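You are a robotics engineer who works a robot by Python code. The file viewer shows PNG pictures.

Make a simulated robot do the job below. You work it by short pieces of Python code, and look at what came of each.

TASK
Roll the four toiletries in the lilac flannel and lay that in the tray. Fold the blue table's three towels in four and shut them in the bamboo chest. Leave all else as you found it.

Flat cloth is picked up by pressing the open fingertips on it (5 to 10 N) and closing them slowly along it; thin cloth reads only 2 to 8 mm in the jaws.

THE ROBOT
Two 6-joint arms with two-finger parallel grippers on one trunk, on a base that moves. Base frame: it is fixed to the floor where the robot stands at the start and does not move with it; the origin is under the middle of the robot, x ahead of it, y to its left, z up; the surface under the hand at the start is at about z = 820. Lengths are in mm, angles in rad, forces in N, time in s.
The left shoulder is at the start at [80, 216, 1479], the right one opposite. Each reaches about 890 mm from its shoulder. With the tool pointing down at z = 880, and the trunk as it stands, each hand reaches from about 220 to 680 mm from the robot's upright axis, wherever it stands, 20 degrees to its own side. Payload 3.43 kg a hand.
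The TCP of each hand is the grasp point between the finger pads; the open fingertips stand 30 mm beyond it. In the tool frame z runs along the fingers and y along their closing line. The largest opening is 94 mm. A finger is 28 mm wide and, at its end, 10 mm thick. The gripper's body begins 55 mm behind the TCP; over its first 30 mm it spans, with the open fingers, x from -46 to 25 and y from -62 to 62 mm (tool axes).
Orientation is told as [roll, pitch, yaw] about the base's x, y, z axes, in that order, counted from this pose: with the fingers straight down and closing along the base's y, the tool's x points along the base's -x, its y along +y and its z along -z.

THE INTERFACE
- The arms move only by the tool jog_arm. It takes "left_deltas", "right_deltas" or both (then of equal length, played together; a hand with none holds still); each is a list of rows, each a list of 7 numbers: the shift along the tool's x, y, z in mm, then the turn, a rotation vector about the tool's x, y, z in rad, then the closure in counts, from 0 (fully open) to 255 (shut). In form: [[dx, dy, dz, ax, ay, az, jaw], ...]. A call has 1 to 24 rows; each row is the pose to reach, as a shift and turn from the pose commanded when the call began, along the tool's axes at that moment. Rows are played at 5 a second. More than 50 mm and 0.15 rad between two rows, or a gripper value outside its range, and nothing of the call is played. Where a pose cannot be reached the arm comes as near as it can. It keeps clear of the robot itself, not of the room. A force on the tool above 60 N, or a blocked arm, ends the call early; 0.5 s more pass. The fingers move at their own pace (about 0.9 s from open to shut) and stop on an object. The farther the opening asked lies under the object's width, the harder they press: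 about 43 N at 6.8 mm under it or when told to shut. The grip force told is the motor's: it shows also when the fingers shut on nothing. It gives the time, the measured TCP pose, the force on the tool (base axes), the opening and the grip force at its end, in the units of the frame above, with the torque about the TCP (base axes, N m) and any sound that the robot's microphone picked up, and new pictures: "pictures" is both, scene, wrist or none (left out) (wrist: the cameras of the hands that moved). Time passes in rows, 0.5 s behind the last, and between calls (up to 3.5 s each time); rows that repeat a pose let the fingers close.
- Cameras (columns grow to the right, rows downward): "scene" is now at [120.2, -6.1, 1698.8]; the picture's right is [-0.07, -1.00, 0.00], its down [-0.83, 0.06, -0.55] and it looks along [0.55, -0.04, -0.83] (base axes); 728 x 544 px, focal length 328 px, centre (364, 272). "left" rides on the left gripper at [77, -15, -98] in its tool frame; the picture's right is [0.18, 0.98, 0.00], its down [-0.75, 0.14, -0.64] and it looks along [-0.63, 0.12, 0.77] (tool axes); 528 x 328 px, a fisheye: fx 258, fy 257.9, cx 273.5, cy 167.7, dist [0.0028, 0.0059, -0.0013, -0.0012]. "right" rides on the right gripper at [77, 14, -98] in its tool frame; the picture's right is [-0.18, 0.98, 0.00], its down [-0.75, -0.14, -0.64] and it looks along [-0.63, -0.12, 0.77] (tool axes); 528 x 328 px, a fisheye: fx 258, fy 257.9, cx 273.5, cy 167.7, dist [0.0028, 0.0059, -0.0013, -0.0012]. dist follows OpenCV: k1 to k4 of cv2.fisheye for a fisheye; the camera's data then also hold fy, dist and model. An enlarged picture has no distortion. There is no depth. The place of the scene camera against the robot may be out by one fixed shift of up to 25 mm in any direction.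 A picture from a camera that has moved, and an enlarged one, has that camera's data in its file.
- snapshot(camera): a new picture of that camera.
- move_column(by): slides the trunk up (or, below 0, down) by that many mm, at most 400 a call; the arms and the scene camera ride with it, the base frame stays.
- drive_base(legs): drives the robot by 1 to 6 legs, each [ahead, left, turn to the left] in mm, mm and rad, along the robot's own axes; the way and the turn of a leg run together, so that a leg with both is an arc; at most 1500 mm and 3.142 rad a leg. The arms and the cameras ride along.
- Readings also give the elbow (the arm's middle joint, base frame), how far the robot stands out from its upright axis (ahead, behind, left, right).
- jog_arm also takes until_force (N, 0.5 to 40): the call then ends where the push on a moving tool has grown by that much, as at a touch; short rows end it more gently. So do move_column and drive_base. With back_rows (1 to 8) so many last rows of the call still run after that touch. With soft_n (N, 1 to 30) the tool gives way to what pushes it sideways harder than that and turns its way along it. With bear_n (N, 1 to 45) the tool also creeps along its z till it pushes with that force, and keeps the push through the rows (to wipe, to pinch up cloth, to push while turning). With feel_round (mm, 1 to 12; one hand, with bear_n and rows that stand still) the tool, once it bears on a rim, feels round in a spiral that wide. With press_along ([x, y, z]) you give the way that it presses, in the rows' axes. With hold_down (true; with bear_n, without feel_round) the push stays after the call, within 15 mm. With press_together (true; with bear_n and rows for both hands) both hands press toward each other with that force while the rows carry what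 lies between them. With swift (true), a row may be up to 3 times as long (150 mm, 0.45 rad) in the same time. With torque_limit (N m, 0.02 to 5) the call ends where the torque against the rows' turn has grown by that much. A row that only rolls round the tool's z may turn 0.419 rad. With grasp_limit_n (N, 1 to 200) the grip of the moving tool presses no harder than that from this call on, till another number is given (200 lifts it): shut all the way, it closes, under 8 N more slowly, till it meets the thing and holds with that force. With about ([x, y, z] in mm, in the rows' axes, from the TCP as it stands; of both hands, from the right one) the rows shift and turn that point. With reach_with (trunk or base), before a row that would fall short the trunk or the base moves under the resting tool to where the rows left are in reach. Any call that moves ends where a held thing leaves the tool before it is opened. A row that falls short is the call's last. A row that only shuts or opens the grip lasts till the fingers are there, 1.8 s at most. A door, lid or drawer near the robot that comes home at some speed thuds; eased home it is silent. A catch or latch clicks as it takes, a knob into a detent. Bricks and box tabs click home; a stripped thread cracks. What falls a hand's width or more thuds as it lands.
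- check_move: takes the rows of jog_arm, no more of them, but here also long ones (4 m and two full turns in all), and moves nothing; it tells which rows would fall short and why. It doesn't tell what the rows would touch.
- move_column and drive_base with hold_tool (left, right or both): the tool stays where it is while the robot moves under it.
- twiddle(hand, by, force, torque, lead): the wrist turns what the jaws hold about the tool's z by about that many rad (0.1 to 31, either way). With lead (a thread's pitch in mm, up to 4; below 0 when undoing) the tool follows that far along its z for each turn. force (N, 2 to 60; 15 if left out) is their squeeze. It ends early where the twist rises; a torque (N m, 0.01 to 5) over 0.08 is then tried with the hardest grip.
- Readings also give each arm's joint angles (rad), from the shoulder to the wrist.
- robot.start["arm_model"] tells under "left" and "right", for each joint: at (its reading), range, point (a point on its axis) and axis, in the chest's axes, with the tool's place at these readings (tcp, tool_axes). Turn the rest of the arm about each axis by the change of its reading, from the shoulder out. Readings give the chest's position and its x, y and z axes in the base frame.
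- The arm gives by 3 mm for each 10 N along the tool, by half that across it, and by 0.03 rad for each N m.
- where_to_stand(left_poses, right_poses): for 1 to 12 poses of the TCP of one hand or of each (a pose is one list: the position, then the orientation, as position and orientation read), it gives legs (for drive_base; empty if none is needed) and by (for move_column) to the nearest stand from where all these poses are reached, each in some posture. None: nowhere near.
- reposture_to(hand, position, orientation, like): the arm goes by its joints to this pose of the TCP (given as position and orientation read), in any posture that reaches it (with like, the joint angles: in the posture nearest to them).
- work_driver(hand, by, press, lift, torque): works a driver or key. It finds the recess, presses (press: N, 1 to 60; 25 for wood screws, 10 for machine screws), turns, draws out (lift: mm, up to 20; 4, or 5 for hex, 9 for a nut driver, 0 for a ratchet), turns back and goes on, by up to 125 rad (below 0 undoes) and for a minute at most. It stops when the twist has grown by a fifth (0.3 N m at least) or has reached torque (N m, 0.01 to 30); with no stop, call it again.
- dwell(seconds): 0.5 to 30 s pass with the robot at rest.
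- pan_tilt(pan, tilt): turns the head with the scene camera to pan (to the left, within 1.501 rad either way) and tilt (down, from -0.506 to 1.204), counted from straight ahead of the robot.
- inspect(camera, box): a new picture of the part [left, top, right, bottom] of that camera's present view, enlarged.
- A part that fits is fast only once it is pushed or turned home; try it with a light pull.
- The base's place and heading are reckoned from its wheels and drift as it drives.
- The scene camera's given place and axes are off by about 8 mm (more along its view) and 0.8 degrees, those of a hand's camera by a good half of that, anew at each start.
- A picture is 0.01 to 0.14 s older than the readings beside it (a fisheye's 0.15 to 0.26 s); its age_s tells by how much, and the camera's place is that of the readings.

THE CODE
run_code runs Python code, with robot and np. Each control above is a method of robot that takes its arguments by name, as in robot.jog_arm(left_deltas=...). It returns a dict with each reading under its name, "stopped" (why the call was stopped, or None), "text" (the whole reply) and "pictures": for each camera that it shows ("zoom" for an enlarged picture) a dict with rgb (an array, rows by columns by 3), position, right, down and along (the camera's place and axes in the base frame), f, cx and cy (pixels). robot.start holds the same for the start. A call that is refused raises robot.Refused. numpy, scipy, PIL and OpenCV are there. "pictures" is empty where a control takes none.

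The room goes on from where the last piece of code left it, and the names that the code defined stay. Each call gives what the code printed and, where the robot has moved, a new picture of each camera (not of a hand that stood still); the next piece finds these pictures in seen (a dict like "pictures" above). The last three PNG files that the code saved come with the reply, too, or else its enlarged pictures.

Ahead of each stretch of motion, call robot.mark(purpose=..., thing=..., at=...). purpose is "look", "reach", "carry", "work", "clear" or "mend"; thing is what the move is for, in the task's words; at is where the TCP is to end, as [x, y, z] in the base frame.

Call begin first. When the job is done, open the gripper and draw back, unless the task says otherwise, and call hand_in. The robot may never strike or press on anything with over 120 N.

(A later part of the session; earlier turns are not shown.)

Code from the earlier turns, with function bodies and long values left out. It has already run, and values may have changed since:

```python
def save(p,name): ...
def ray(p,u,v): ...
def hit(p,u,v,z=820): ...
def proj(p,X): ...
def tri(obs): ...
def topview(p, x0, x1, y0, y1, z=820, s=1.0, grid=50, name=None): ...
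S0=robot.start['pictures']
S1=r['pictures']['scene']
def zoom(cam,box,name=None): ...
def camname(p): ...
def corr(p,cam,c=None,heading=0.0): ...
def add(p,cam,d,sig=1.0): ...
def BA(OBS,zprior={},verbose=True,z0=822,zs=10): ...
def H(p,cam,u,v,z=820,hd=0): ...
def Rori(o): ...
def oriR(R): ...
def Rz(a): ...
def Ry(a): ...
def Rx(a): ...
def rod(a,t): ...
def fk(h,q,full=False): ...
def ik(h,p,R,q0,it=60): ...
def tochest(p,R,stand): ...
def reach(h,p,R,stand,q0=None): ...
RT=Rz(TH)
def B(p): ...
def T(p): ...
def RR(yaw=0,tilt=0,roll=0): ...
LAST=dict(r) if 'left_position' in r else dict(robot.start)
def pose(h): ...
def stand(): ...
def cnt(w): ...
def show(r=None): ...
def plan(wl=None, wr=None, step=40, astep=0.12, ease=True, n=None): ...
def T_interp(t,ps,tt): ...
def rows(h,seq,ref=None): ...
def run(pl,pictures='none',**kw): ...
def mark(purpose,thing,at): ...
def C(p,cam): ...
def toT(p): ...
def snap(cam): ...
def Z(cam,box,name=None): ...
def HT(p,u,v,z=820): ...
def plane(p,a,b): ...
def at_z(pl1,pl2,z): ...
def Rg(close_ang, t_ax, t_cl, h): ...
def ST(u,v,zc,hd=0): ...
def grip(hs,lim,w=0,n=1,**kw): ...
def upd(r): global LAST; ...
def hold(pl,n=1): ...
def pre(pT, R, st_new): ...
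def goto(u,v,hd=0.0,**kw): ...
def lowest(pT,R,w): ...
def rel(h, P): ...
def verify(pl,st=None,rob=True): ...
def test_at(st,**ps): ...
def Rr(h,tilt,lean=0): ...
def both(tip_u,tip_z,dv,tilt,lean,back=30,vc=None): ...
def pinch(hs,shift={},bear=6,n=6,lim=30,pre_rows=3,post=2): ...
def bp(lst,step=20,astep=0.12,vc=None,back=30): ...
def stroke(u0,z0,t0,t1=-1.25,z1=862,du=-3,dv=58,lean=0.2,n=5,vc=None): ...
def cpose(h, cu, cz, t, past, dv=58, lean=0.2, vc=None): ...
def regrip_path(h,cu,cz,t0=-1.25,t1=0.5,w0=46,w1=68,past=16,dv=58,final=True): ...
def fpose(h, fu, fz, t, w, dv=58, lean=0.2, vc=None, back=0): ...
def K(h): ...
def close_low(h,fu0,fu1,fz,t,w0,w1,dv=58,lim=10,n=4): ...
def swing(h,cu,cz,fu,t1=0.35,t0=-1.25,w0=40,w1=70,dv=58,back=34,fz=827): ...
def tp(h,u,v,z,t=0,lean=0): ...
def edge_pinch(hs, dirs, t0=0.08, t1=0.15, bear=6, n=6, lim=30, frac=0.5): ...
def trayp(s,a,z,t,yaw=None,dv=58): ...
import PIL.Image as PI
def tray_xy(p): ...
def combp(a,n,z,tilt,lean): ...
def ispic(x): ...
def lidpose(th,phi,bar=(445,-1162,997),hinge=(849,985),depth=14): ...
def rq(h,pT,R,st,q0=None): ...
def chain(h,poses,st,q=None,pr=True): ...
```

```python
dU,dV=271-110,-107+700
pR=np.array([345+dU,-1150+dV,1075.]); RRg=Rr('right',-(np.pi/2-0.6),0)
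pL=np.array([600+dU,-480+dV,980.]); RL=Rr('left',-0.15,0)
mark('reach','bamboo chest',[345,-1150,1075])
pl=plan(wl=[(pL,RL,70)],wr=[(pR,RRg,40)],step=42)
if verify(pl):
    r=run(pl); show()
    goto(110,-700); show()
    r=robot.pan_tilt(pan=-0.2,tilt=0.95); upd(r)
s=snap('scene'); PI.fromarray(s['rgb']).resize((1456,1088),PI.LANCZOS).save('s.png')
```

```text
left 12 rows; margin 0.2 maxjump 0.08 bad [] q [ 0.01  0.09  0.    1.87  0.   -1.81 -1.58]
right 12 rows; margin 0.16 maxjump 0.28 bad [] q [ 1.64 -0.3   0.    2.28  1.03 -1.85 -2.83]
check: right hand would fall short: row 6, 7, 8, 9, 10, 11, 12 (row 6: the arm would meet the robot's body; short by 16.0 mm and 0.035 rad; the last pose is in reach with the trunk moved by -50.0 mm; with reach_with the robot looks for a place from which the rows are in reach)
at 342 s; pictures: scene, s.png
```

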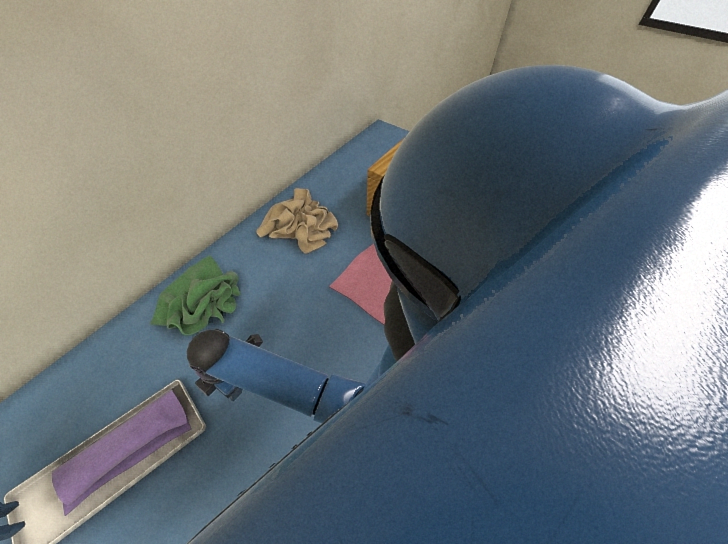

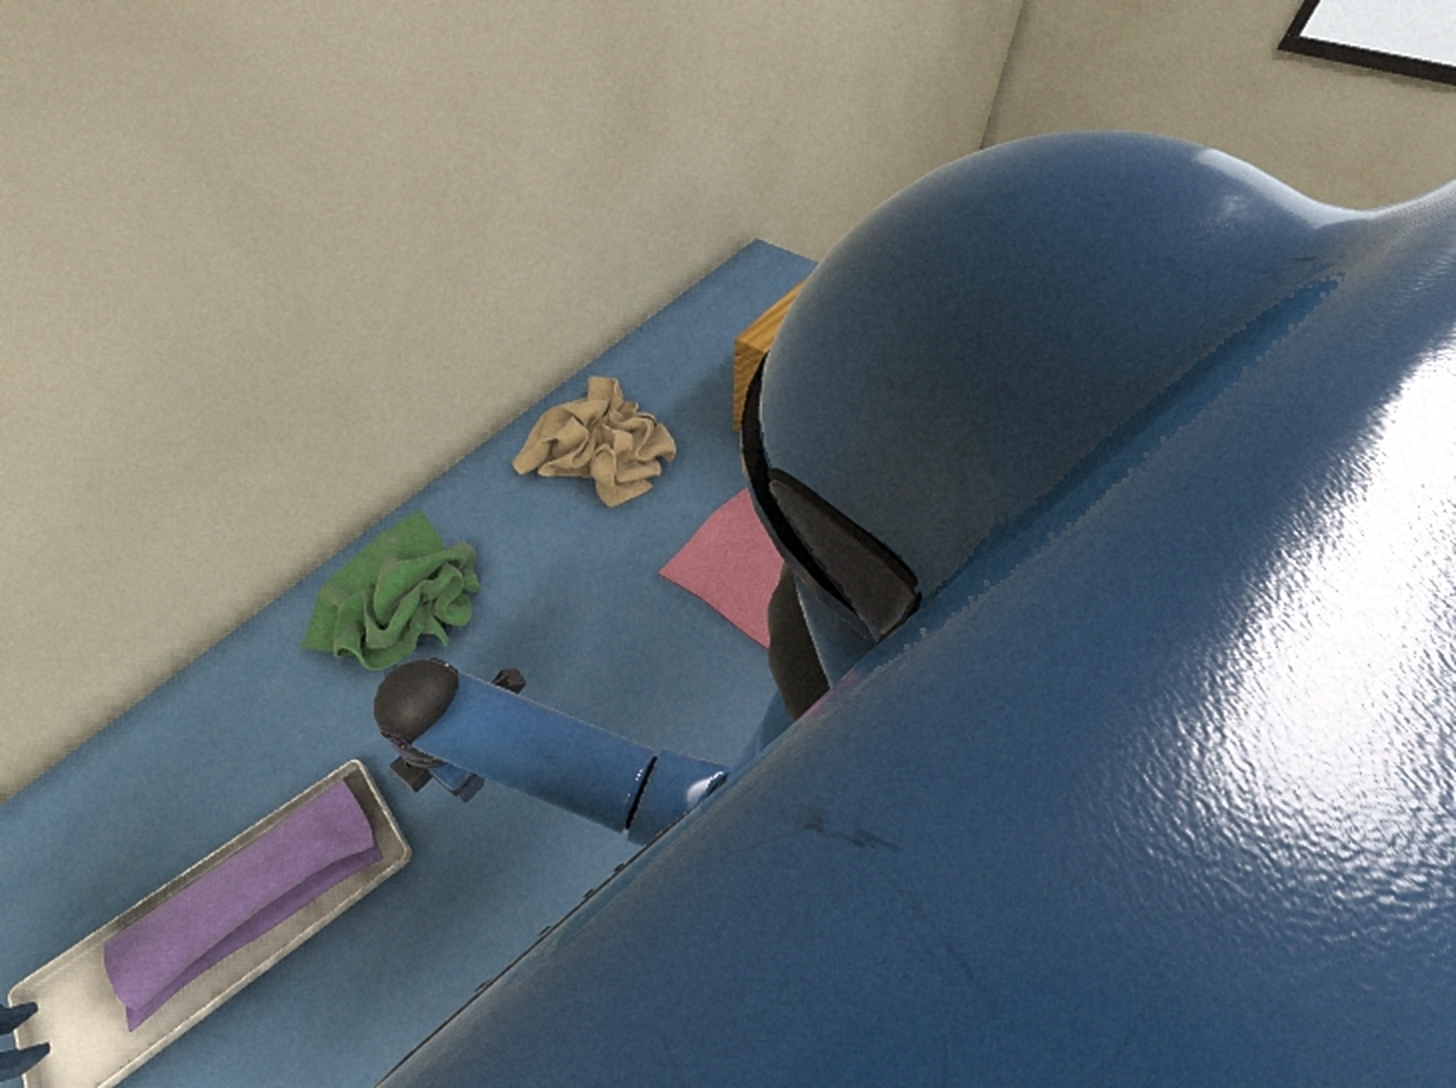

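```python
for su,sv,zc in [(0,-900,1455),(20,-850,1455),(40,-900,1500),(0,-800,1455)]:
    print(su,sv,zc); st=ST(su,sv,zc)
    chain('right',[(np.array([370,-1162,1030.]),lidpose(0,0.5)[1])]+[lidpose(th,phi) for th,phi in [(0,0.5),(0.3,0.45),(0.6,0.4),(0.9,0.4),(1.2,0.45),(1.57,0.5),(1.85,0.5)]],st)
    print(test_at(st,right=(np.array([370,-1162,1030.]),lidpose(0,0.5)[1]))); print(test_at(st,right=lidpose(0,0.5))); print(test_at(st,right=lidpose(0.3,0.45)))
```

```text
0 -900 1455
    right [  370. -1162.  1030.] True [ 0.4  -0.68  0.    2.3   0.58 -0.67 -2.25] 0.27
    right [  433. -1162.  1004.] True [ 0.26 -0.5   0.    2.13  0.4  -0.62 -2.03] 0.44
    right [  454. -1162.  1122.] True [ 0.24 -0.4   0.    2.42  0.27 -0.93 -1.84] 0.15
    right [  509. -1162.  1228.] True [ 0.19 -0.07  0.    2.51  0.18 -1.27 -1.7 ] 0.06
    right [  594. -1162.  1314.] True [ 0.14  0.34  0.    2.34  0.13 -1.52 -1.63] 0.22
    right [  701. -1162.  1372.] True [ 0.11  0.68  0.    1.97  0.1  -1.54 -1.62] 0.47
    right [  848. -1162.  1396.] True [ 0.08  1.05  0.    1.27  0.07 -1.25 -1.63] 0.76
    right [  960. -1162.  1377.] False [ 0.07  1.38  0.    0.47  0.07 -0.78 -1.65] 0.44
right hand would fall short: row 1 (row 1: the arm would meet the robot's body; short by 21.0 mm and 0.087 rad; no clear posture reaches the last pose from here
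every row is in reach
every row is in reach
20 -850 1455
    right [  370. -1162.  1030.] True [ 0.82 -0.64  0.    2.28  0.89 -0.97 -2.65] 0.28
    right [  433. -1162.  1004.] True [ 0.56 -0.49  0.    2.13  0.73 -0.78 -2.43] 0.44
    right [  454. -1162.  1122.] True [ 0.52 -0.4   0.    2.42  0.55 -1.03 -2.12] 0.15
    right [  509. -1162.  1228.] True [ 0.41 -0.08  0.    2.52  0.39 -1.32 -1.84] 0.05
    right [  594. -1162.  1314.] True [ 0.31  0.32  0.    2.37  0.28 -1.54 -1.7 ] 0.19
    right [  701. -1162.  1372.] True [ 0.23  0.67  0.    2.01  0.2  -1.57 -1.67] 0.44
    right [  848. -1162.  1396.] True [ 0.17  1.01  0.    1.35  0.15 -1.3  -1.69] 0.71
    right [  960. -1162.  1377.] False [ 0.14  1.54  0.    0.12  0.21 -0.6  -1.82] 0.09
right hand would fall short: row 1 (row 1: the arm would meet the robot's body; short by 75.0 mm and 0.227 rad; no clear posture reaches the last pose from here
right hand would fall short: row 1 (row 1: the arm would meet the robot's body; short by 42.0 mm and 0.157 rad; no clear posture reaches the last pose from here
right hand would fall short: row 1 (row 1: the arm would meet the robot's body; short by 30.0 mm and 0.087 rad; no clear posture reaches the last pose from here
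40 -900 1500
    right [  370. -1162.  1030.] True [ 0.58 -0.76  0.    2.18  0.93 -0.65 -2.69] 0.31
    right [  433. -1162.  1004.] True [ 0.34 -0.59  0.    2.03  0.66 -0.49 -2.34] 0.53
    right [  454. -1162.  1122.] True [ 0.3  -0.56  0.    2.36  0.4  -0.74 -2.01] 0.2
    right [  509. -1162.  1228.] True [ 0.23 -0.29  0.    2.52  0.24 -1.08 -1.77] 0.05
    right [  594. -1162.  1314.] True [ 0.16  0.14  0.    2.43  0.15 -1.41 -1.66] 0.13
    right [  701. -1162.  1372.] True [ 0.12  0.52  0.    2.11  0.1  -1.51 -1.63] 0.45
    right [  848. -1162.  1396.] True [ 0.08  0.87  0.    1.49  0.08 -1.29 -1.63] 0.72
    right [  960. -1162.  1377.] True [ 0.07  1.19  0.    0.73  0.08 -0.85 -1.66] 0.69
right hand would fall short: row 1 (row 1: the arm would meet the robot's body; short by 35.0 mm and 0.14 rad; no clear posture reaches the last pose from here;
right hand would fall short: row 1 (row 1: the arm would meet the robot's body; short by 9.0 mm and 0.035 rad; no clear posture reaches the last pose from here;
every row is in reach
0 -800 1455
    right [  370. -1162.  1030.] True [ 0.93 -0.49  0.    2.21  0.9  -1.1  -2.66] 0.35
    right [  433. -1162.  1004.] True [ 0.7  -0.36  0.    2.04  0.8  -0.91 -2.52] 0.48
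    right [  454. -1162.  1122.] True [ 0.66 -0.26  0.    2.32  0.65 -1.13 -2.21] 0.25
    right [  509. -1162.  1228.] True [ 0.55  0.02  0.    2.4   0.51 -1.34 -1.93] 0.16
    right [  594. -1162.  1314.] True [ 0.42  0.39  0.    2.25  0.39 -1.51 -1.77] 0.32
    right [  701. -1162.  1372.] True [ 0.32  0.72  0.    1.89  0.29 -1.51 -1.73] 0.5
    right [  848. -1162.  1396.] True [ 0.24  1.09  0.    1.17  0.23 -1.21 -1.77] 0.79
    right [  960. -1162.  1377.] False [ 0.21  1.39  0.    0.43  0.21 -0.78 -1.81] 0.4
right hand would fall short: row 1 (row 1: the arm would meet the robot's body; short by 104.0 mm and 0.279 rad; no clear posture reaches the last pose from her
right hand would fall short: row 1 (row 1: the arm would meet the robot's body; short by 61.0 mm and 0.175 rad; the last pose is in reach with the trunk moved b
every row is in reach
at 342 s; pictures: scene
```

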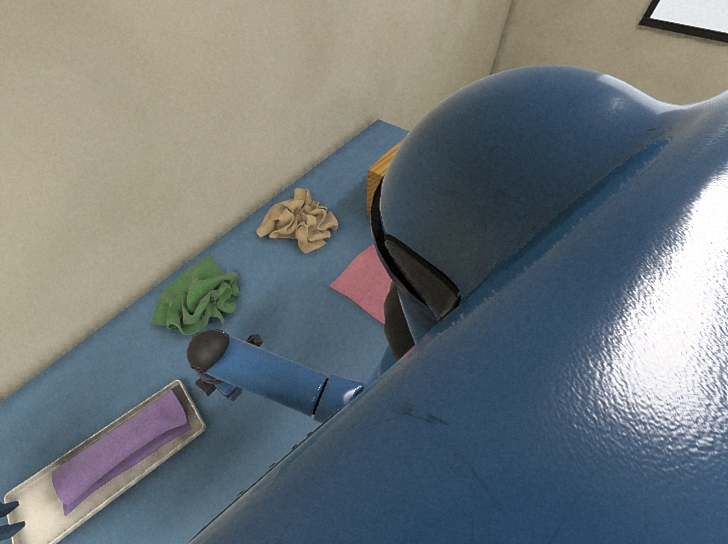

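```python
dU,dV=271-10,-107+975
pR=np.array([370+dU,-1162+dV,1065.]); RRg=Rr('right',-(np.pi/2-0.5),0)
pL=np.array([490+dU,-720+dV,980.]); RL=Rr('left',-0.15,0)
mark('reach','bamboo chest',[370,-1162,1065])
pl=plan(wl=[(pL,RL,70)],wr=[(pR,RRg,40)],step=42)
if verify(pl):
    r=run(pl); show()
    goto(10,-975); show()
    r=robot.pan_tilt(pan=0,tilt=1.0); upd(r)
s=snap('scene'); PI.fromarray(s['rgb']).resize((1456,1088),PI.LANCZOS).save('s.png')
```

```text
left 9 rows; margin 0.19 maxjump 0.11 bad [] q [ 0.1   0.07  0.    1.89  0.02 -1.81 -1.67]
right 9 rows; margin 0.14 maxjump 0.15 bad [] q [-0.28 -0.74  0.    2.43 -0.39 -0.67 -1.12]
t 344.7 stopped None | stand T [ 271. -107.] hd 0.0 zc 1454.6
  left T [750.8 148.  981.3] z [ 0.15 -0.   -0.99] y [ 0.99 -0.    0.15] F [-2.2  1.3 -2. ] w 70.7 g 0.0
  right T [ 630.7 -294.2 1065.4] z [ 0.88  0.   -0.48] y [-0.48  0.   -0.88] F [-1.3  1.  -0.2] w 41.5 g 0.1
t 350.7 stopped None | stand T [   7. -967.] hd -0.017 zc 1454.5
  left T [ 492.7 -724.2  981.2] z [ 0.15 -0.   -0.99] y [ 0.99 -0.02  0.15] F [-0.7 -1.2 -0.1] w 70.7 g 0.0
  right T [  363.4 -1163.7  1065.2] z [ 0.88 -0.02 -0.48] y [-0.48  0.01 -0.88] F [-2.3  0.7  0.6] w 41.5 g 0.0
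at 352 s; pictures: scene, right, left, s.png
```

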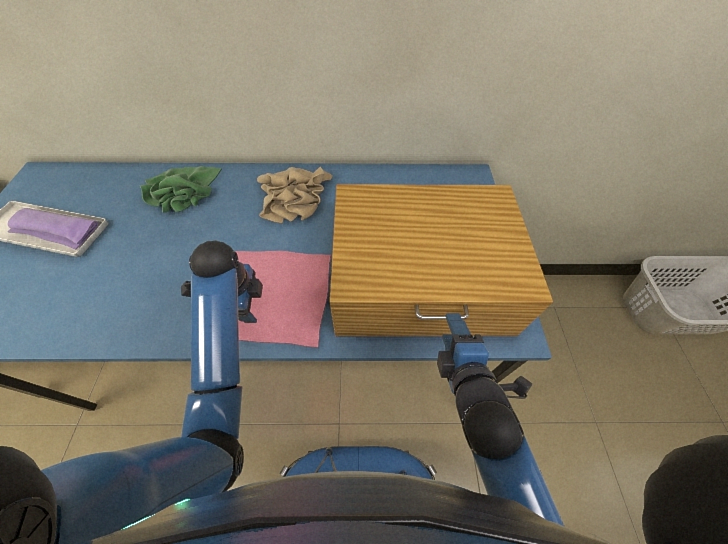

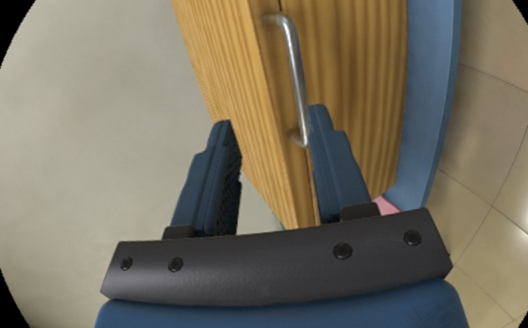

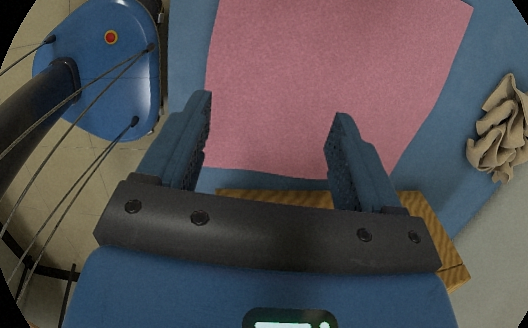

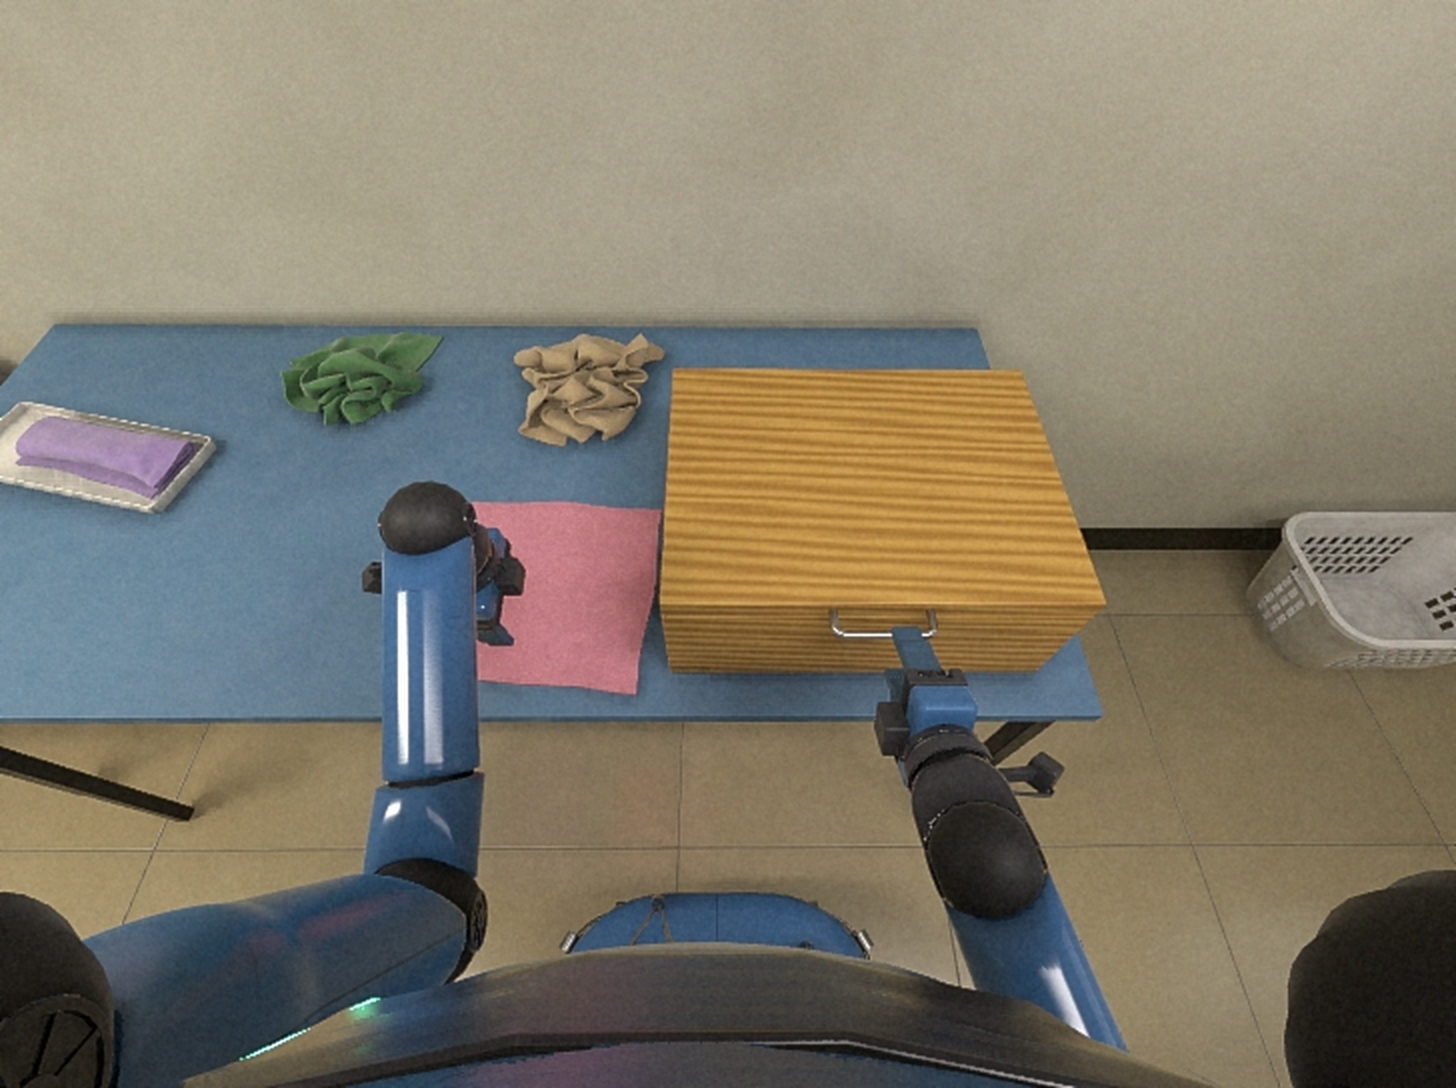

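```python
show()
zs=Z('scene',[400,280,490,345],'zs.png'); zr=Z('right',[220,0,380,160],'zr.png')
zc_=Z('scene',[310,165,570,360],'zc.png')
```

```text
t 352.4 stopped None | stand T [   7. -967.] hd -0.017 zc 1454.5
  left T [ 493.4 -722.5  980.6] z [ 0.15 -0.01 -0.99] y [ 0.99 -0.02  0.15] F [-0.7 -1.4  0.4] w 70.7 g 0.1
  right T [  364.1 -1162.   1065.2] z [ 0.88 -0.02 -0.48] y [-0.48  0.01 -0.88] F [-1.5  0.9 -1.8] w 41.5 g 0.1
at 352 s; pictures: zs.png, zr.png, zc.png
```

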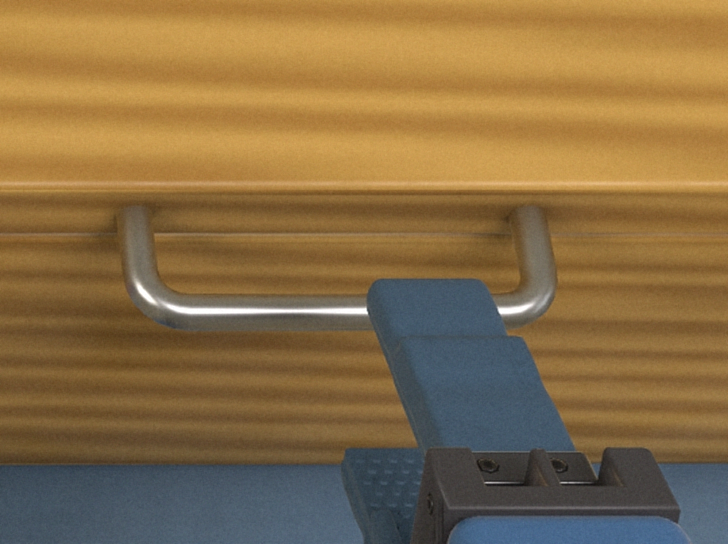

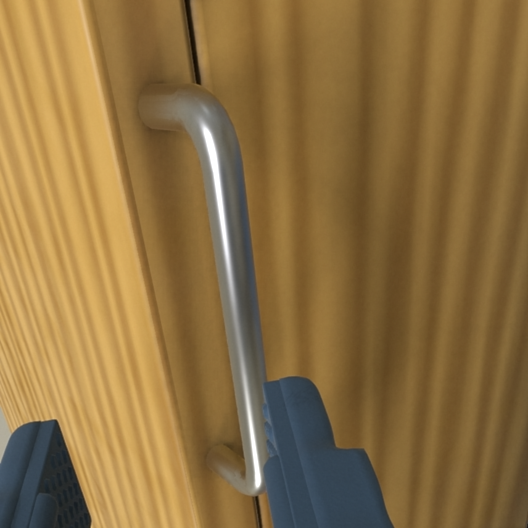

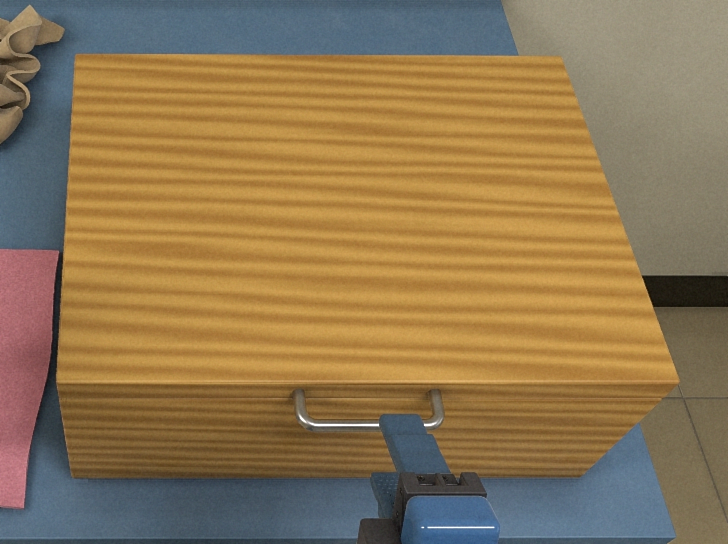

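```python
for nm,o in [('root R',[(zs,528,213),(zr,152,106)]),('root L',[(zs,134,213),(zr,216,458)]),('bend R',[(zs,532,301),(zr,210,122)]),('bend L',[(zs,150,301),(zr,252,484)])]:
    p,e=tri(o); print(nm,np.round(p,1),np.round(e,1).tolist())
print('bottom front',np.round(HT(zc_,72,478,820)),np.round(HT(zc_,580,476,820)))
for z in [1000,1010,1020]:
    print(z,[np.round(HT(zc_,*q,z)[:2]).tolist() for q in [(57,381),(678,381),(76,54),(563,57)]])
s=snap('scene')
print('table front',np.round(HT(s,100,358,820)),np.round(HT(s,548,357,820)),'back',np.round(HT(s,27,162,820)),np.round(HT(s,488,164,820)))
print('tray', np.round(HT(s,107,218,845)),np.round(HT(s,78,253,845)))
```

```text
root R [  458.9 -1218.1  1008.1] [[-0.3, 0.2], [-0.5, -0.4]]
root L [  460.3 -1108.7  1007.6] [[0.1, 0.0], [-0.2, 0.1]]
bend R [  432.6 -1214.6  1006.9] [[-0.8, 0.6], [-1.1, -0.9]]
bend L [  433.6 -1110.6  1008.7] [[1.6, -2.2], [1.6, 1.3]]
bottom front [ 464. -915.  820.] [  460. -1413.   820.]
1000 [[475.0, -914.0], [470.0, -1424.0], [860.0, -917.0], [854.0, -1429.0]]
1010 [[470.0, -914.0], [465.0, -1418.0], [849.0, -918.0], [843.0, -1422.0]]
1020 [[465.0, -915.0], [460.0, -1411.0], [838.0, -919.0], [832.0, -1416.0]]
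table front [ 411. -306.  820.] [  400. -1478.   820.] back [1188.  297.  820.] [ 1174. -1491.   820.]
tray [ 874. -151.  845.] [ 732. -122.  845.]
at 352 s; pictures: none, as the robot has not moved
```

```python
BAR=np.array([430.5,-1163,1008.]); HINGE=np.array([835.,997.])
def lp(th,phi,depth=15): return lidpose(th,phi,BAR,HINGE,depth)
pg,Rg_=lp(0,0.4); ppre,_=lp(0,0.4,45)
mark('reach','bamboo chest',pg)
pl=hold(plan(wr=[(ppre,Rg_,32,25),(pg,Rg_,30,12)]),1)
if verify(pl):
    r=run(pl); show()
    zr=Z('right',[200,20,380,200],'zr.png')
```

```text
right 7 rows; margin 0.19 maxjump 0.12 bad [] q [-0.16 -0.6   0.    2.16 -0.34 -0.41 -1.2 ]
t 354.0 stopped None | stand T [   7. -967.] hd -0.017 zc 1454.5
  left T [ 493.3 -722.7  980.6] z [ 0.15 -0.   -0.99] y [ 0.99 -0.02  0.15] F [-0.6 -1.4  0.4] w 70.7 g 0.0
  right T [  416.5 -1162.7  1014. ] z [ 0.92  0.   -0.39] y [-0.39  0.   -0.92] F [-2.5  0.3 -1.5] w 30.4 g 0.1
at 354 s; pictures: scene, right, zr.png
```

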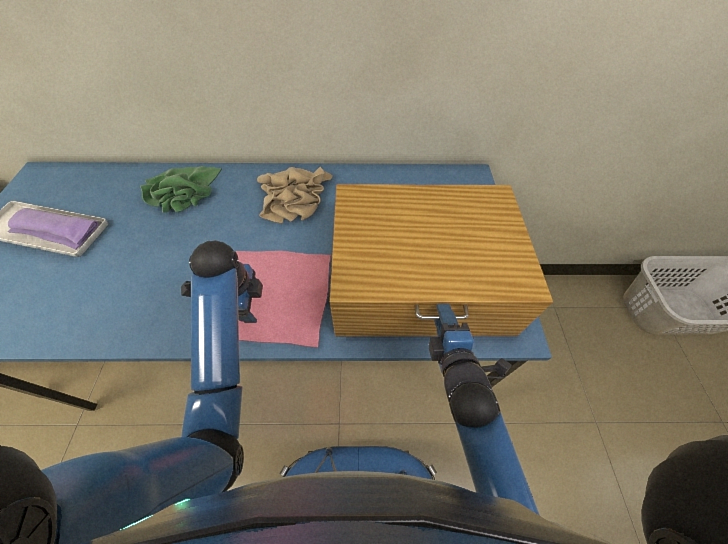

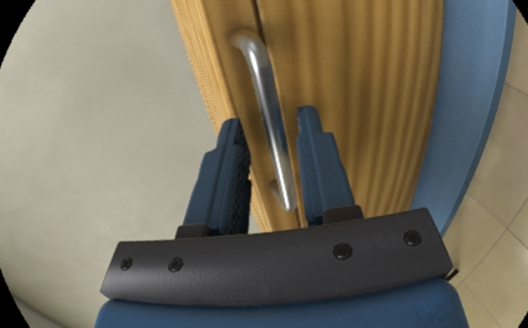

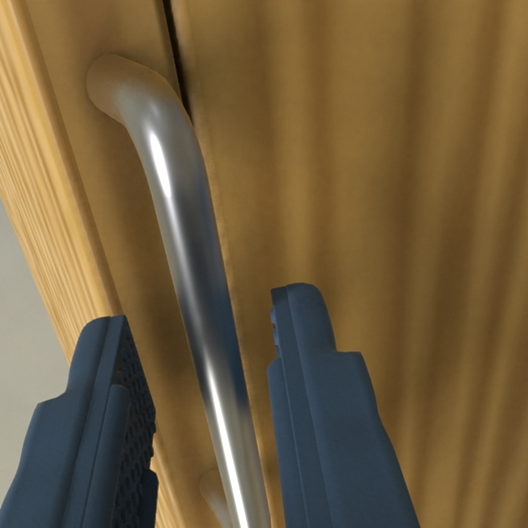

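```python
grip(['right'],30); show()
def arc(ths,phis,jaw=0):
    return [(lp(t_,p_)[0],lp(t_,p_)[1],jaw) for t_,p_ in zip(ths,phis)]
mark('work','bamboo chest',lp(0.35,0.42)[0])
ths=[0.02,0.06,0.12,0.2,0.28,0.35]
pl=plan(wr=arc(ths,[0.4,0.4,0.4,0.41,0.41,0.42]),step=45,ease=False)
if verify(pl):
    r=run(hold(pl,2)); show(); print([l for l in r['text'].split('\n') if 'force' in l or 'sound' in l or 'torque' in l])
```

```text
t 355.3 stopped None | stand T [   7. -967.] hd -0.017 zc 1454.5
  left T [ 493.5 -722.7  980.7] z [ 0.15 -0.   -0.99] y [ 0.99 -0.02  0.15] F [-0.7 -1.4  0.4] w 70.7 g 0.1
  right T [  416.1 -1162.7  1013. ] z [ 0.92  0.   -0.39] y [-0.39  0.   -0.92] F [-3.1  0.3 -0.7] w 9.6 g 25.2
right 4 rows; margin 0.04 maxjump 0.18 bad [] q [-0.14 -0.44  0.    2.53 -0.14 -0.94 -1.44]
t 356.7 stopped None | stand T [   7. -967.] hd -0.017 zc 1454.5
  left T [ 493.1 -722.6  980.7] z [ 0.15 -0.   -0.99] y [ 0.99 -0.02  0.15] F [ 0.4 -1.1 -0.4] w 70.7 g 0.1
  right T [  445.2 -1163.2  1152.3] z [ 0.91 -0.   -0.4 ] y [-0.4   0.   -0.91] F [-1.7  0.9 -4.4] w 9.6 g 27.7
['left_contact_force: [0.5, -1.1, -0.4]', 'left_mean force: [-0.08, -0.95, 0.03]', 'left_torque: [0.19, -0.11, -0.02]', 'left_grip_force: 0.1', 'right_contact_force: [-1.8, 0.7, -4.4]', 'right_mean force: [-3.24, 0.81, -4.29]', 'right_torque: [0.31, -0.16, -0.32]', 'right_grip_force: 27.7']
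at 357 s; pictures: scene, right
```

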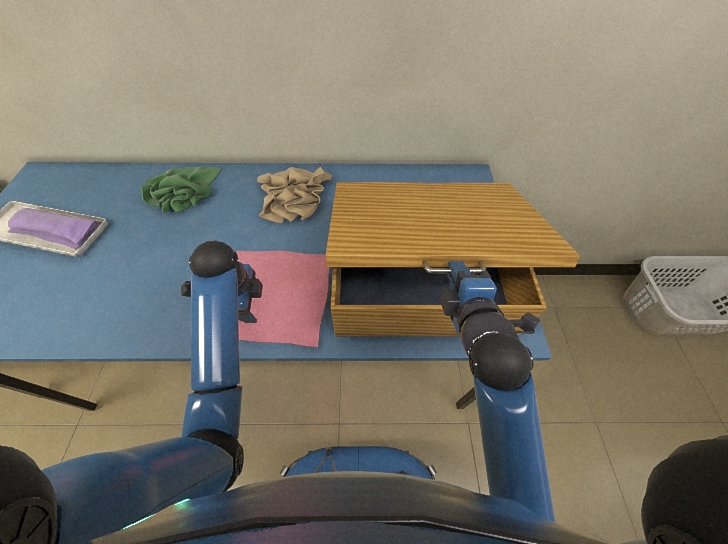

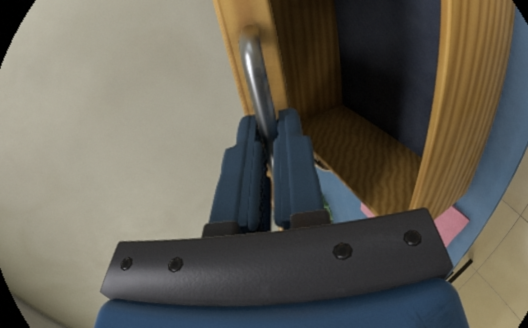

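```python
st=stand(); print(st)
for zc in [1454.5,1500]:
  for phis in [[0.5,0.55,0.6,0.65,0.7,0.7,0.7,0.6,0.5],[0.42]*9]:
    print(zc)
    chain('right',[lp(t_,p_) for t_,p_ in zip([0.45,0.55,0.65,0.8,1.0,1.3,1.57,1.75,1.9],phis)],ST(7,-967,zc,-0.017))
```

```text
(96.7, -962.3, 0.074, 1454.5)
1454.5
    right [  462. -1163.  1190.] False [-0.12 -0.25  0.    2.57 -0.1  -1.27 -1.49] 0.0
    right [  483. -1163.  1226.] False [-0.11 -0.06  0.    2.57 -0.08 -1.53 -1.52] 0.0
    right [  507. -1163.  1259.] True [-0.1   0.15  0.    2.56 -0.07 -1.74 -1.54] 0.0
    right [  549. -1163.  1304.] True [-0.09  0.4   0.    2.44 -0.06 -1.92 -1.55] 0.08
    right [  614. -1163.  1353.] True [-0.07  0.66  0.    2.2  -0.05 -1.99 -1.55] 0.02
    right [  726. -1163.  1399.] True [-0.06  0.92  0.    1.76 -0.03 -1.8  -1.55] 0.2
    right [  834. -1163.  1411.] True [-0.05  1.15  0.    1.21 -0.03 -1.5  -1.55] 0.51
    right [  906. -1163.  1402.] True [-0.05  1.3   0.    0.79 -0.03 -1.12 -1.54] 0.75
    right [  963. -1163.  1383.] False [-0.05  1.59  0.    0.03 -0.04 -0.56 -1.52] 0.0
1454.5
    right [  462. -1163.  1189.] False [-0.13 -0.31  0.    2.57 -0.11 -1.12 -1.48] 0.0
    right [  482. -1163.  1224.] False [-0.12 -0.16  0.    2.57 -0.09 -1.28 -1.5 ] 0.0
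    right [  506. -1163.  1257.] False [-0.11 -0.01  0.    2.57 -0.08 -1.43 -1.52] 0.0
    right [  547. -1163.  1301.] True [-0.09  0.22  0.    2.5  -0.07 -1.57 -1.54] 0.06
    right [  612. -1163.  1349.] True [-0.08  0.47  0.    2.32 -0.06 -1.64 -1.55] 0.25
    right [  724. -1163.  1396.] True [-0.06  0.75  0.    1.91 -0.04 -1.51 -1.55] 0.5
    right [  832. -1163.  1408.] True [-0.05  0.97  0.    1.43 -0.04 -1.25 -1.54] 0.76
    right [  904. -1163.  1399.] True [-0.05  1.16  0.    0.98 -0.04 -0.99 -1.54] 0.95
    right [  962. -1163.  1382.] False [-0.05  1.41  0.    0.38 -0.04 -0.64 -1.53] 0.35
1500
    right [  462. -1163.  1190.] True [-0.12 -0.34  0.    2.49 -0.1  -1.08 -1.47] 0.08
    right [  483. -1163.  1226.] True [-0.11 -0.17  0.    2.52 -0.08 -1.33 -1.5 ] 0.04
    right [  507. -1163.  1259.] True [-0.1   0.01  0.    2.51 -0.07 -1.55 -1.52] 0.06
    right [  549. -1163.  1304.] True [-0.09  0.26  0.    2.42 -0.06 -1.76 -1.54] 0.15
    right [  614. -1163.  1353.] True [-0.07  0.53  0.    2.2  -0.04 -1.87 -1.55] 0.14
    right [  726. -1163.  1399.] True [-0.06  0.82  0.    1.78 -0.03 -1.72 -1.55] 0.28
    right [  834. -1163.  1411.] True [-0.05  1.06  0.    1.24 -0.03 -1.44 -1.54] 0.57
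    right [  906. -1163.  1402.] True [-0.05  1.22  0.    0.82 -0.03 -1.06 -1.54] 0.78
    right [  963. -1163.  1383.] False [-0.05  1.53  0.    0.03 -0.05 -0.49 -1.52] 0.0
1500
    right [  462. -1163.  1189.] True [-0.13 -0.39  0.    2.47 -0.12 -0.93 -1.45] 0.1
    right [  482. -1163.  1224.] True [-0.12 -0.27  0.    2.5  -0.1  -1.09 -1.48] 0.06
    right [  506. -1163.  1257.] True [-0.11 -0.13  0.    2.51 -0.09 -1.23 -1.51] 0.06
    right [  547. -1163.  1301.] True [-0.09  0.09  0.    2.46 -0.07 -1.4  -1.53] 0.11
    right [  612. -1163.  1349.] True [-0.08  0.35  0.    2.3  -0.06 -1.49 -1.54] 0.27
    right [  724. -1163.  1396.] True [-0.06  0.65  0.    1.91 -0.04 -1.41 -1.55] 0.6
    right [  832. -1163.  1408.] True [-0.05  0.89  0.    1.43 -0.04 -1.17 -1.54] 0.83
    right [  904. -1163.  1399.] True [-0.05  1.08  0.    0.98 -0.04 -0.92 -1.53] 0.95
    right [  962. -1163.  1382.] False [-0.05  1.53  0.    0.03 -0.07 -0.33 -1.49] 0.0
at 357 s; pictures: none, as the robot has not moved
```

```python
r=robot.move_column(by=45,hold_tool='right'); upd(r); show()
ths=np.arange(0.4,1.01,0.075); phis=np.interp(ths,[0.35,1.0,1.57,1.9],[0.42,0.55,0.65,0.5])
mark('work','bamboo chest',lp(ths[-1],phis[-1])[0])
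pl=plan(wr=arc(ths,phis),step=35,ease=False)
if verify(pl):
    r=run(hold(pl,2)); show(); print([l for l in r['text'].split('\n') if 'right' in l and ('force' in l or 'torque' in l) or 'sound' in l])
```

```text
t 358.1 stopped None | stand T [   7. -967.] hd -0.017 zc 1499.7
  left T [ 493.2 -722.8 1025.2] z [ 0.15 -0.   -0.99] y [ 0.99 -0.02  0.15] F [ 0.4  2.3 -0.2] w 70.7 g 0.0
  right T [  445.1 -1163.2  1152.2] z [ 0.91 -0.   -0.41] y [-0.41  0.   -0.91] F [-2.3  1.4 -3.3] w 9.6 g 26.3
right 8 rows; margin 0.04 maxjump 0.16 bad [] q [-0.08  0.43  0.    2.27 -0.05 -1.68 -1.55]
t 360.3 stopped None | stand T [   7. -967.] hd -0.017 zc 1499.6
  left T [ 493.8 -724.4 1025.7] z [ 0.15 -0.   -0.99] y [ 0.99 -0.02  0.15] F [ 0.2  1.3 -0.4] w 70.7 g 0.2
  right T [  613.5 -1166.   1351.9] z [ 0.85 -0.01 -0.52] y [-0.52  0.01 -0.85] F [-2.  -6.  -4.1] w 9.6 g 27.2
['right_contact_force: [-1.4, -6.2, -4.1]', 'right_mean force: [-1.17, -5.41, -3.52]', 'right_torque: [0.08, 0.08, -0.57]', 'right_grip_force: 27.2']
at 360 s; pictures: scene, right, left
```

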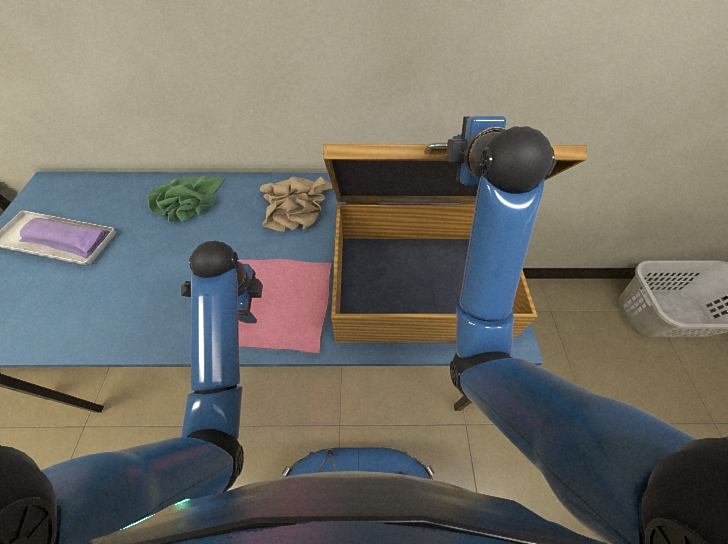

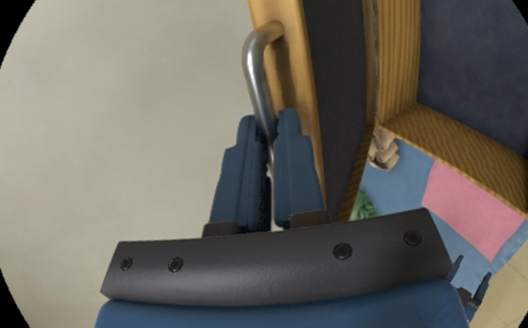

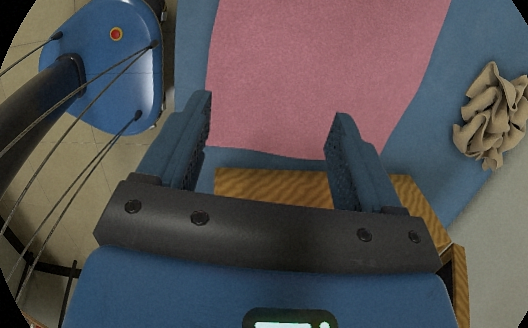

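```python
def lp(th,phi,depth=15):
    p,R=lidpose(th,phi,BAR,HINGE,depth)
    k=-0.022
    p=p+np.array([0,k*(p[0]-417),0]); return p,RT@Rz(k*min(1,th))@RT.T@R
PHI=lambda t: np.interp(t,[0,0.35,1.0,1.57,1.9],[0.4,0.42,0.55,0.62,0.45])
ths=np.arange(1.07,1.53,0.075)
mark('work','bamboo chest',lp(1.75,PHI(1.75))[0])
pl=plan(wr=arc(ths,PHI(ths)),step=35,ease=False)
def rep(): print([l for l in r['text'].split('\n') if 'right' in l and ('force' in l or 'torque' in l) or 'sound' in l])
if verify(pl):
    r=run(pl); show(); rep()
    F=np.array(LAST['right_contact_force'])
    if np.linalg.norm(F)<14:
        ths=np.arange(1.56,1.85,0.04)
        pl=plan(wr=arc(ths,PHI(ths)),step=16,ease=False)
        if verify(pl):
            r=run(pl,until_force=8); show(); rep()
```

```text
right 7 rows; margin 0.32 maxjump 0.15 bad [] q [-0.05  0.95  0.    1.44 -0.05 -1.44 -1.53]
t 362.0 stopped None | stand T [   7. -967.] hd -0.017 zc 1499.6
  left T [ 494.4 -723.9 1025.3] z [ 0.15 -0.   -0.99] y [ 0.99 -0.02  0.15] F [-0.9  0.1  1.2] w 70.7 g 0.0
  right T [  813.  -1169.   1411.7] z [ 0.82 -0.02 -0.58] y [-0.58  0.01 -0.82] F [-1.8 -5.3 -1.5] w 9.9 g 27.7
['right_contact_force: [-1.3, -5.4, -1.5]', 'right_torque: [0.28, -0.31, -0.44]', 'right_grip_force: 27.7']
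right 9 rows; margin 0.57 maxjump 0.15 bad [] q [-0.04  1.27  0.    0.6  -0.06 -0.78 -1.51]
t 367.1 stopped stopped in row 8 (right hand): the force on the tool changed by as much as was asked; the commanded pose now lies on the row's line, as far along as the tool got | stand T [   7. -967.] hd -0.017 zc 1499.6
  left T [ 491.9 -723.3 1026.5] z [ 0.15 -0.   -0.99] y [ 0.99 -0.02  0.15] F [-0.2 -0.2 -0.2] w 70.7 g 0.1
  right T [  911.8 -1169.4  1401.2] z [ 0.87 -0.01 -0.49] y [-0.49  0.01 -0.87] F [-8.9 -4.2 -4.2] w 9.6 g 27.0
  >> stopped in row 8 (right hand): the force on the tool changed by as much as was asked; the commanded pose now lies on the row's line, as far along as the tool got
['right_contact_force: [-8.5, -5.0, -4.2]', 'right_torque: [0.44, -0.47, -0.08]', 'right_grip_force: 27.0', "stopped in row 8 (right hand): the force on the tool changed by as much as was asked; the commanded pose now lies on the row's line, as far along as the tool got"]
at 367 s; pictures: scene, right
```

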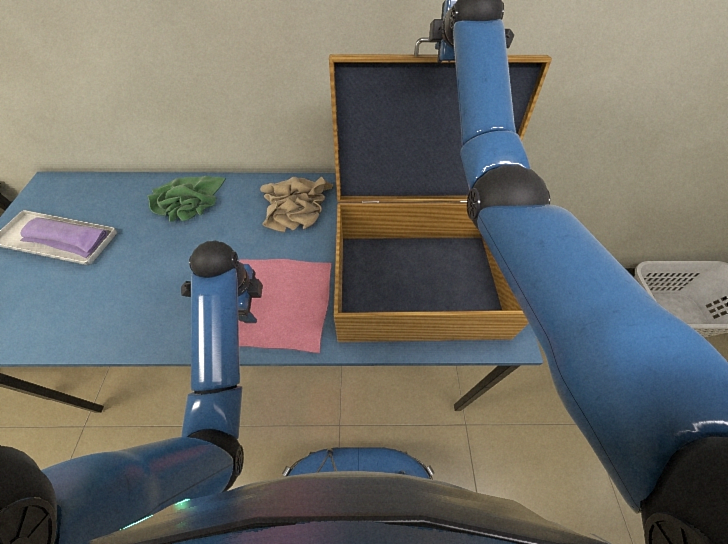

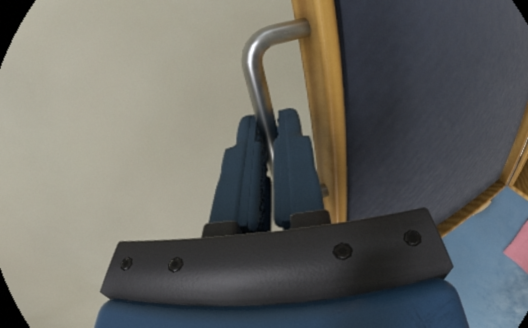

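```python
pB_,Rn=pose('right'); pn=T(pB_); zt=RT.T@Rn[:,2]
LIDOPEN=(pn.copy(),Rn.copy(),stand())
w1=pn-2*zt+np.array([-1,0,1.5]); w2=pn-45*zt+np.array([0,0,2.])
mark('clear','bamboo chest',w2)
pl=plan(wr=[(w1,Rn,18,2),(w2,Rn,18,15)],ease=False)
if verify(pl):
    r=run(hold(pl,1)); show(); rep()
s=snap('scene'); PI.fromarray(s['rgb']).resize((1456,1088),PI.LANCZOS).save('s.png')
```

```text
right 5 rows; margin 0.82 maxjump 0.12 bad [] q [-0.05  1.08  0.    1.15 -0.03 -1.17 -1.53]
t 369.3 stopped None | stand T [   7. -967.] hd -0.017 zc 1499.6
  left T [ 493.3 -722.6 1025.6] z [ 0.15 -0.   -0.99] y [ 0.99 -0.02  0.15] F [-1.3  0.4 -1.6] w 70.7 g 0.1
  right T [  875.4 -1167.1  1422.7] z [ 0.88 -0.   -0.48] y [-0.48 -0.   -0.88] F [ 0.4  1.3 -1.8] w 17.7 g 0.1
['right_contact_force: [0.3, 1.3, -1.8]', 'right_torque: [-0.07, -0.41, -0.18]', 'right_grip_force: 0.1']
at 369 s; pictures: scene, right, s.png
```

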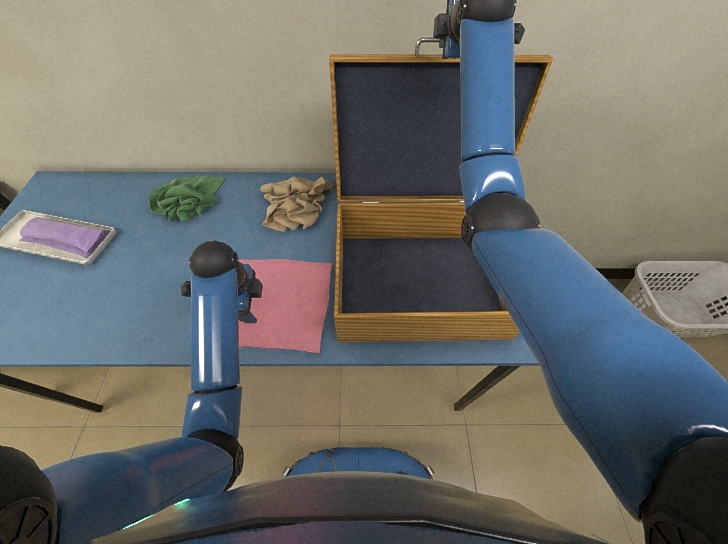

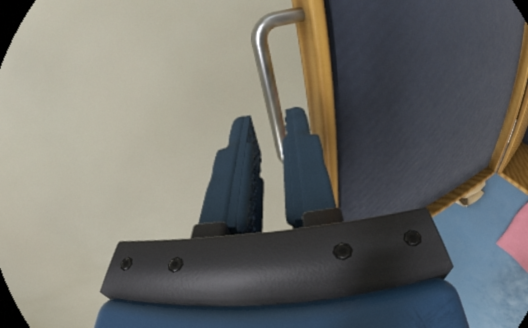

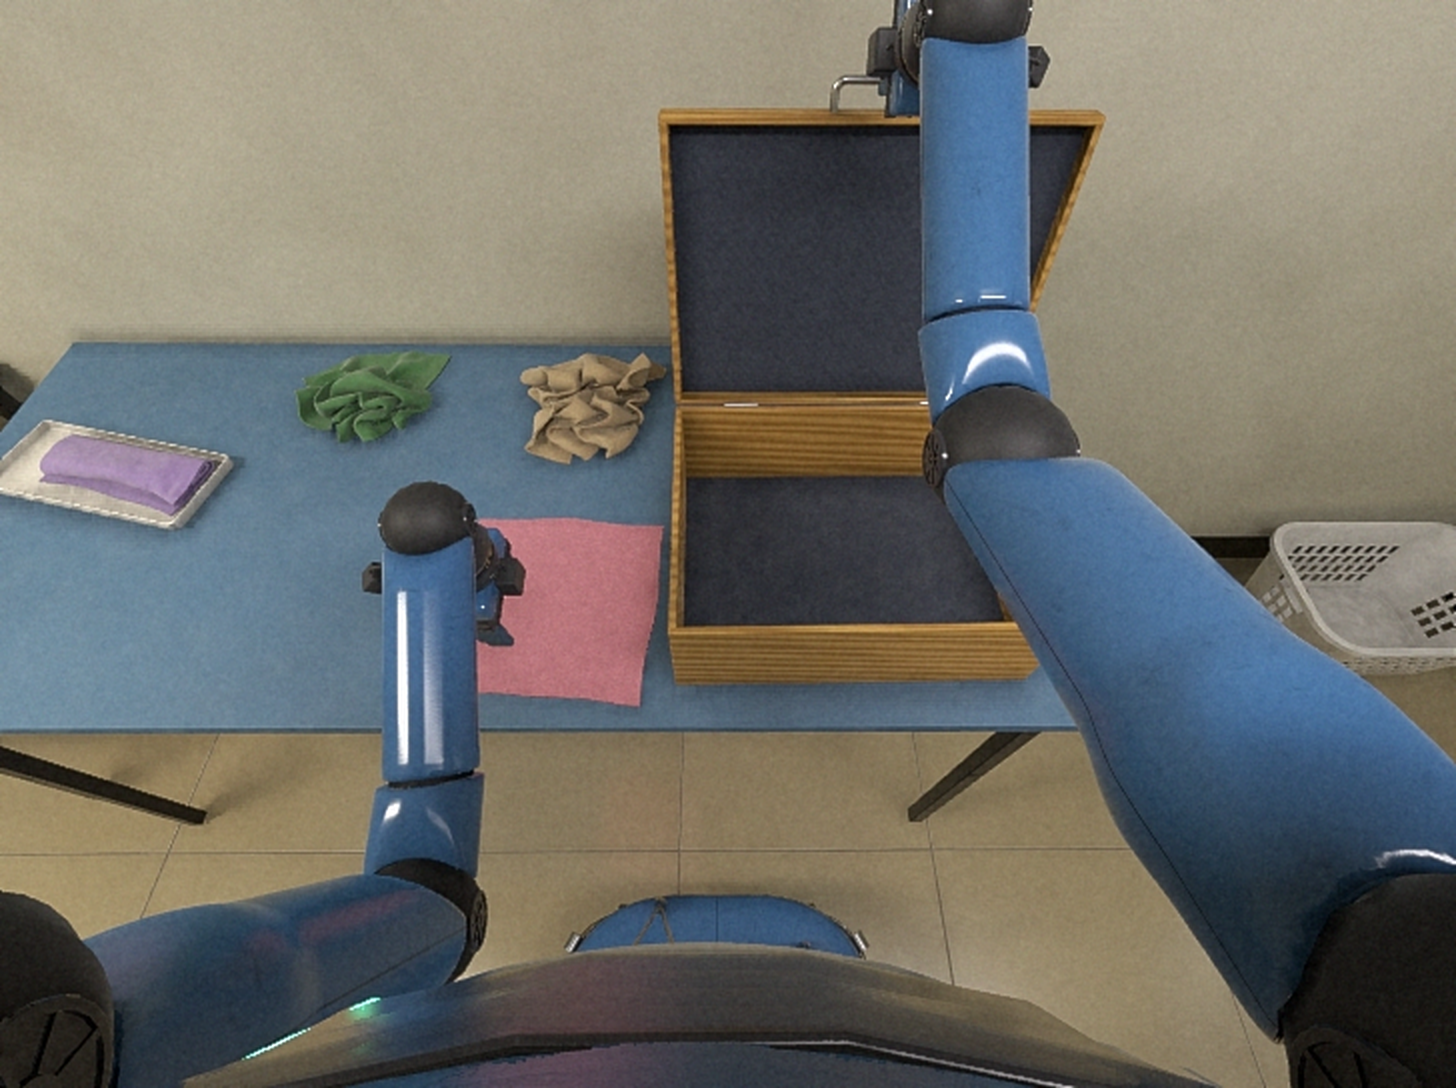

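```python
pR=np.array([7+335,-967-170,1060.]); R_=Rr('right',-0.4,0)
mark('reach','pink towel',[190+335,-620-170,1060])
pl=plan(wr=[(np.array([700,-1160,1360.]),Rr('right',-1.0,0),25),(np.array([480,-1150,1200.]),Rr('right',-0.75,0),25),(pR,R_,25)],step=45)
if verify(pl):
    r=run(pl); show()
    goto(190,-620); show()
s=snap('scene'); PI.fromarray(s['rgb']).resize((1456,1088),PI.LANCZOS).save('s.png')
```

```text
right 16 rows; margin 0.07 maxjump 0.22 bad [] q [-0.28 -0.45  0.    2.43 -0.1  -1.59 -1.33]
t 372.9 stopped None | stand T [   7. -967.] hd -0.017 zc 1499.6
  left T [ 493.4 -722.6 1025.6] z [ 0.15 -0.   -0.99] y [ 0.99 -0.02  0.15] F [-1.4  0.7 -1.5] w 70.7 g 0.0
  right T [  340.  -1137.9  1061.8] z [ 0.39 -0.   -0.92] y [-0.92  0.   -0.39] F [-0.7 -0.7  1.6] w 24.8 g 0.0
t 375.5 stopped None | stand T [ 195. -623.] hd -0.002 zc 1499.7
  left T [ 674.9 -374.7 1026.9] z [ 0.15  0.   -0.99] y [ 0.99 -0.01  0.15] F [ 0.5  3.2 -1.7] w 70.7 g 0.2
  right T [ 526.5 -791.6 1062.4] z [ 0.39  0.   -0.92] y [-0.92 -0.01 -0.39] F [-0.5  1.9  1.9] w 24.8 g 0.0
at 376 s; pictures: scene, right, left, s.png
```

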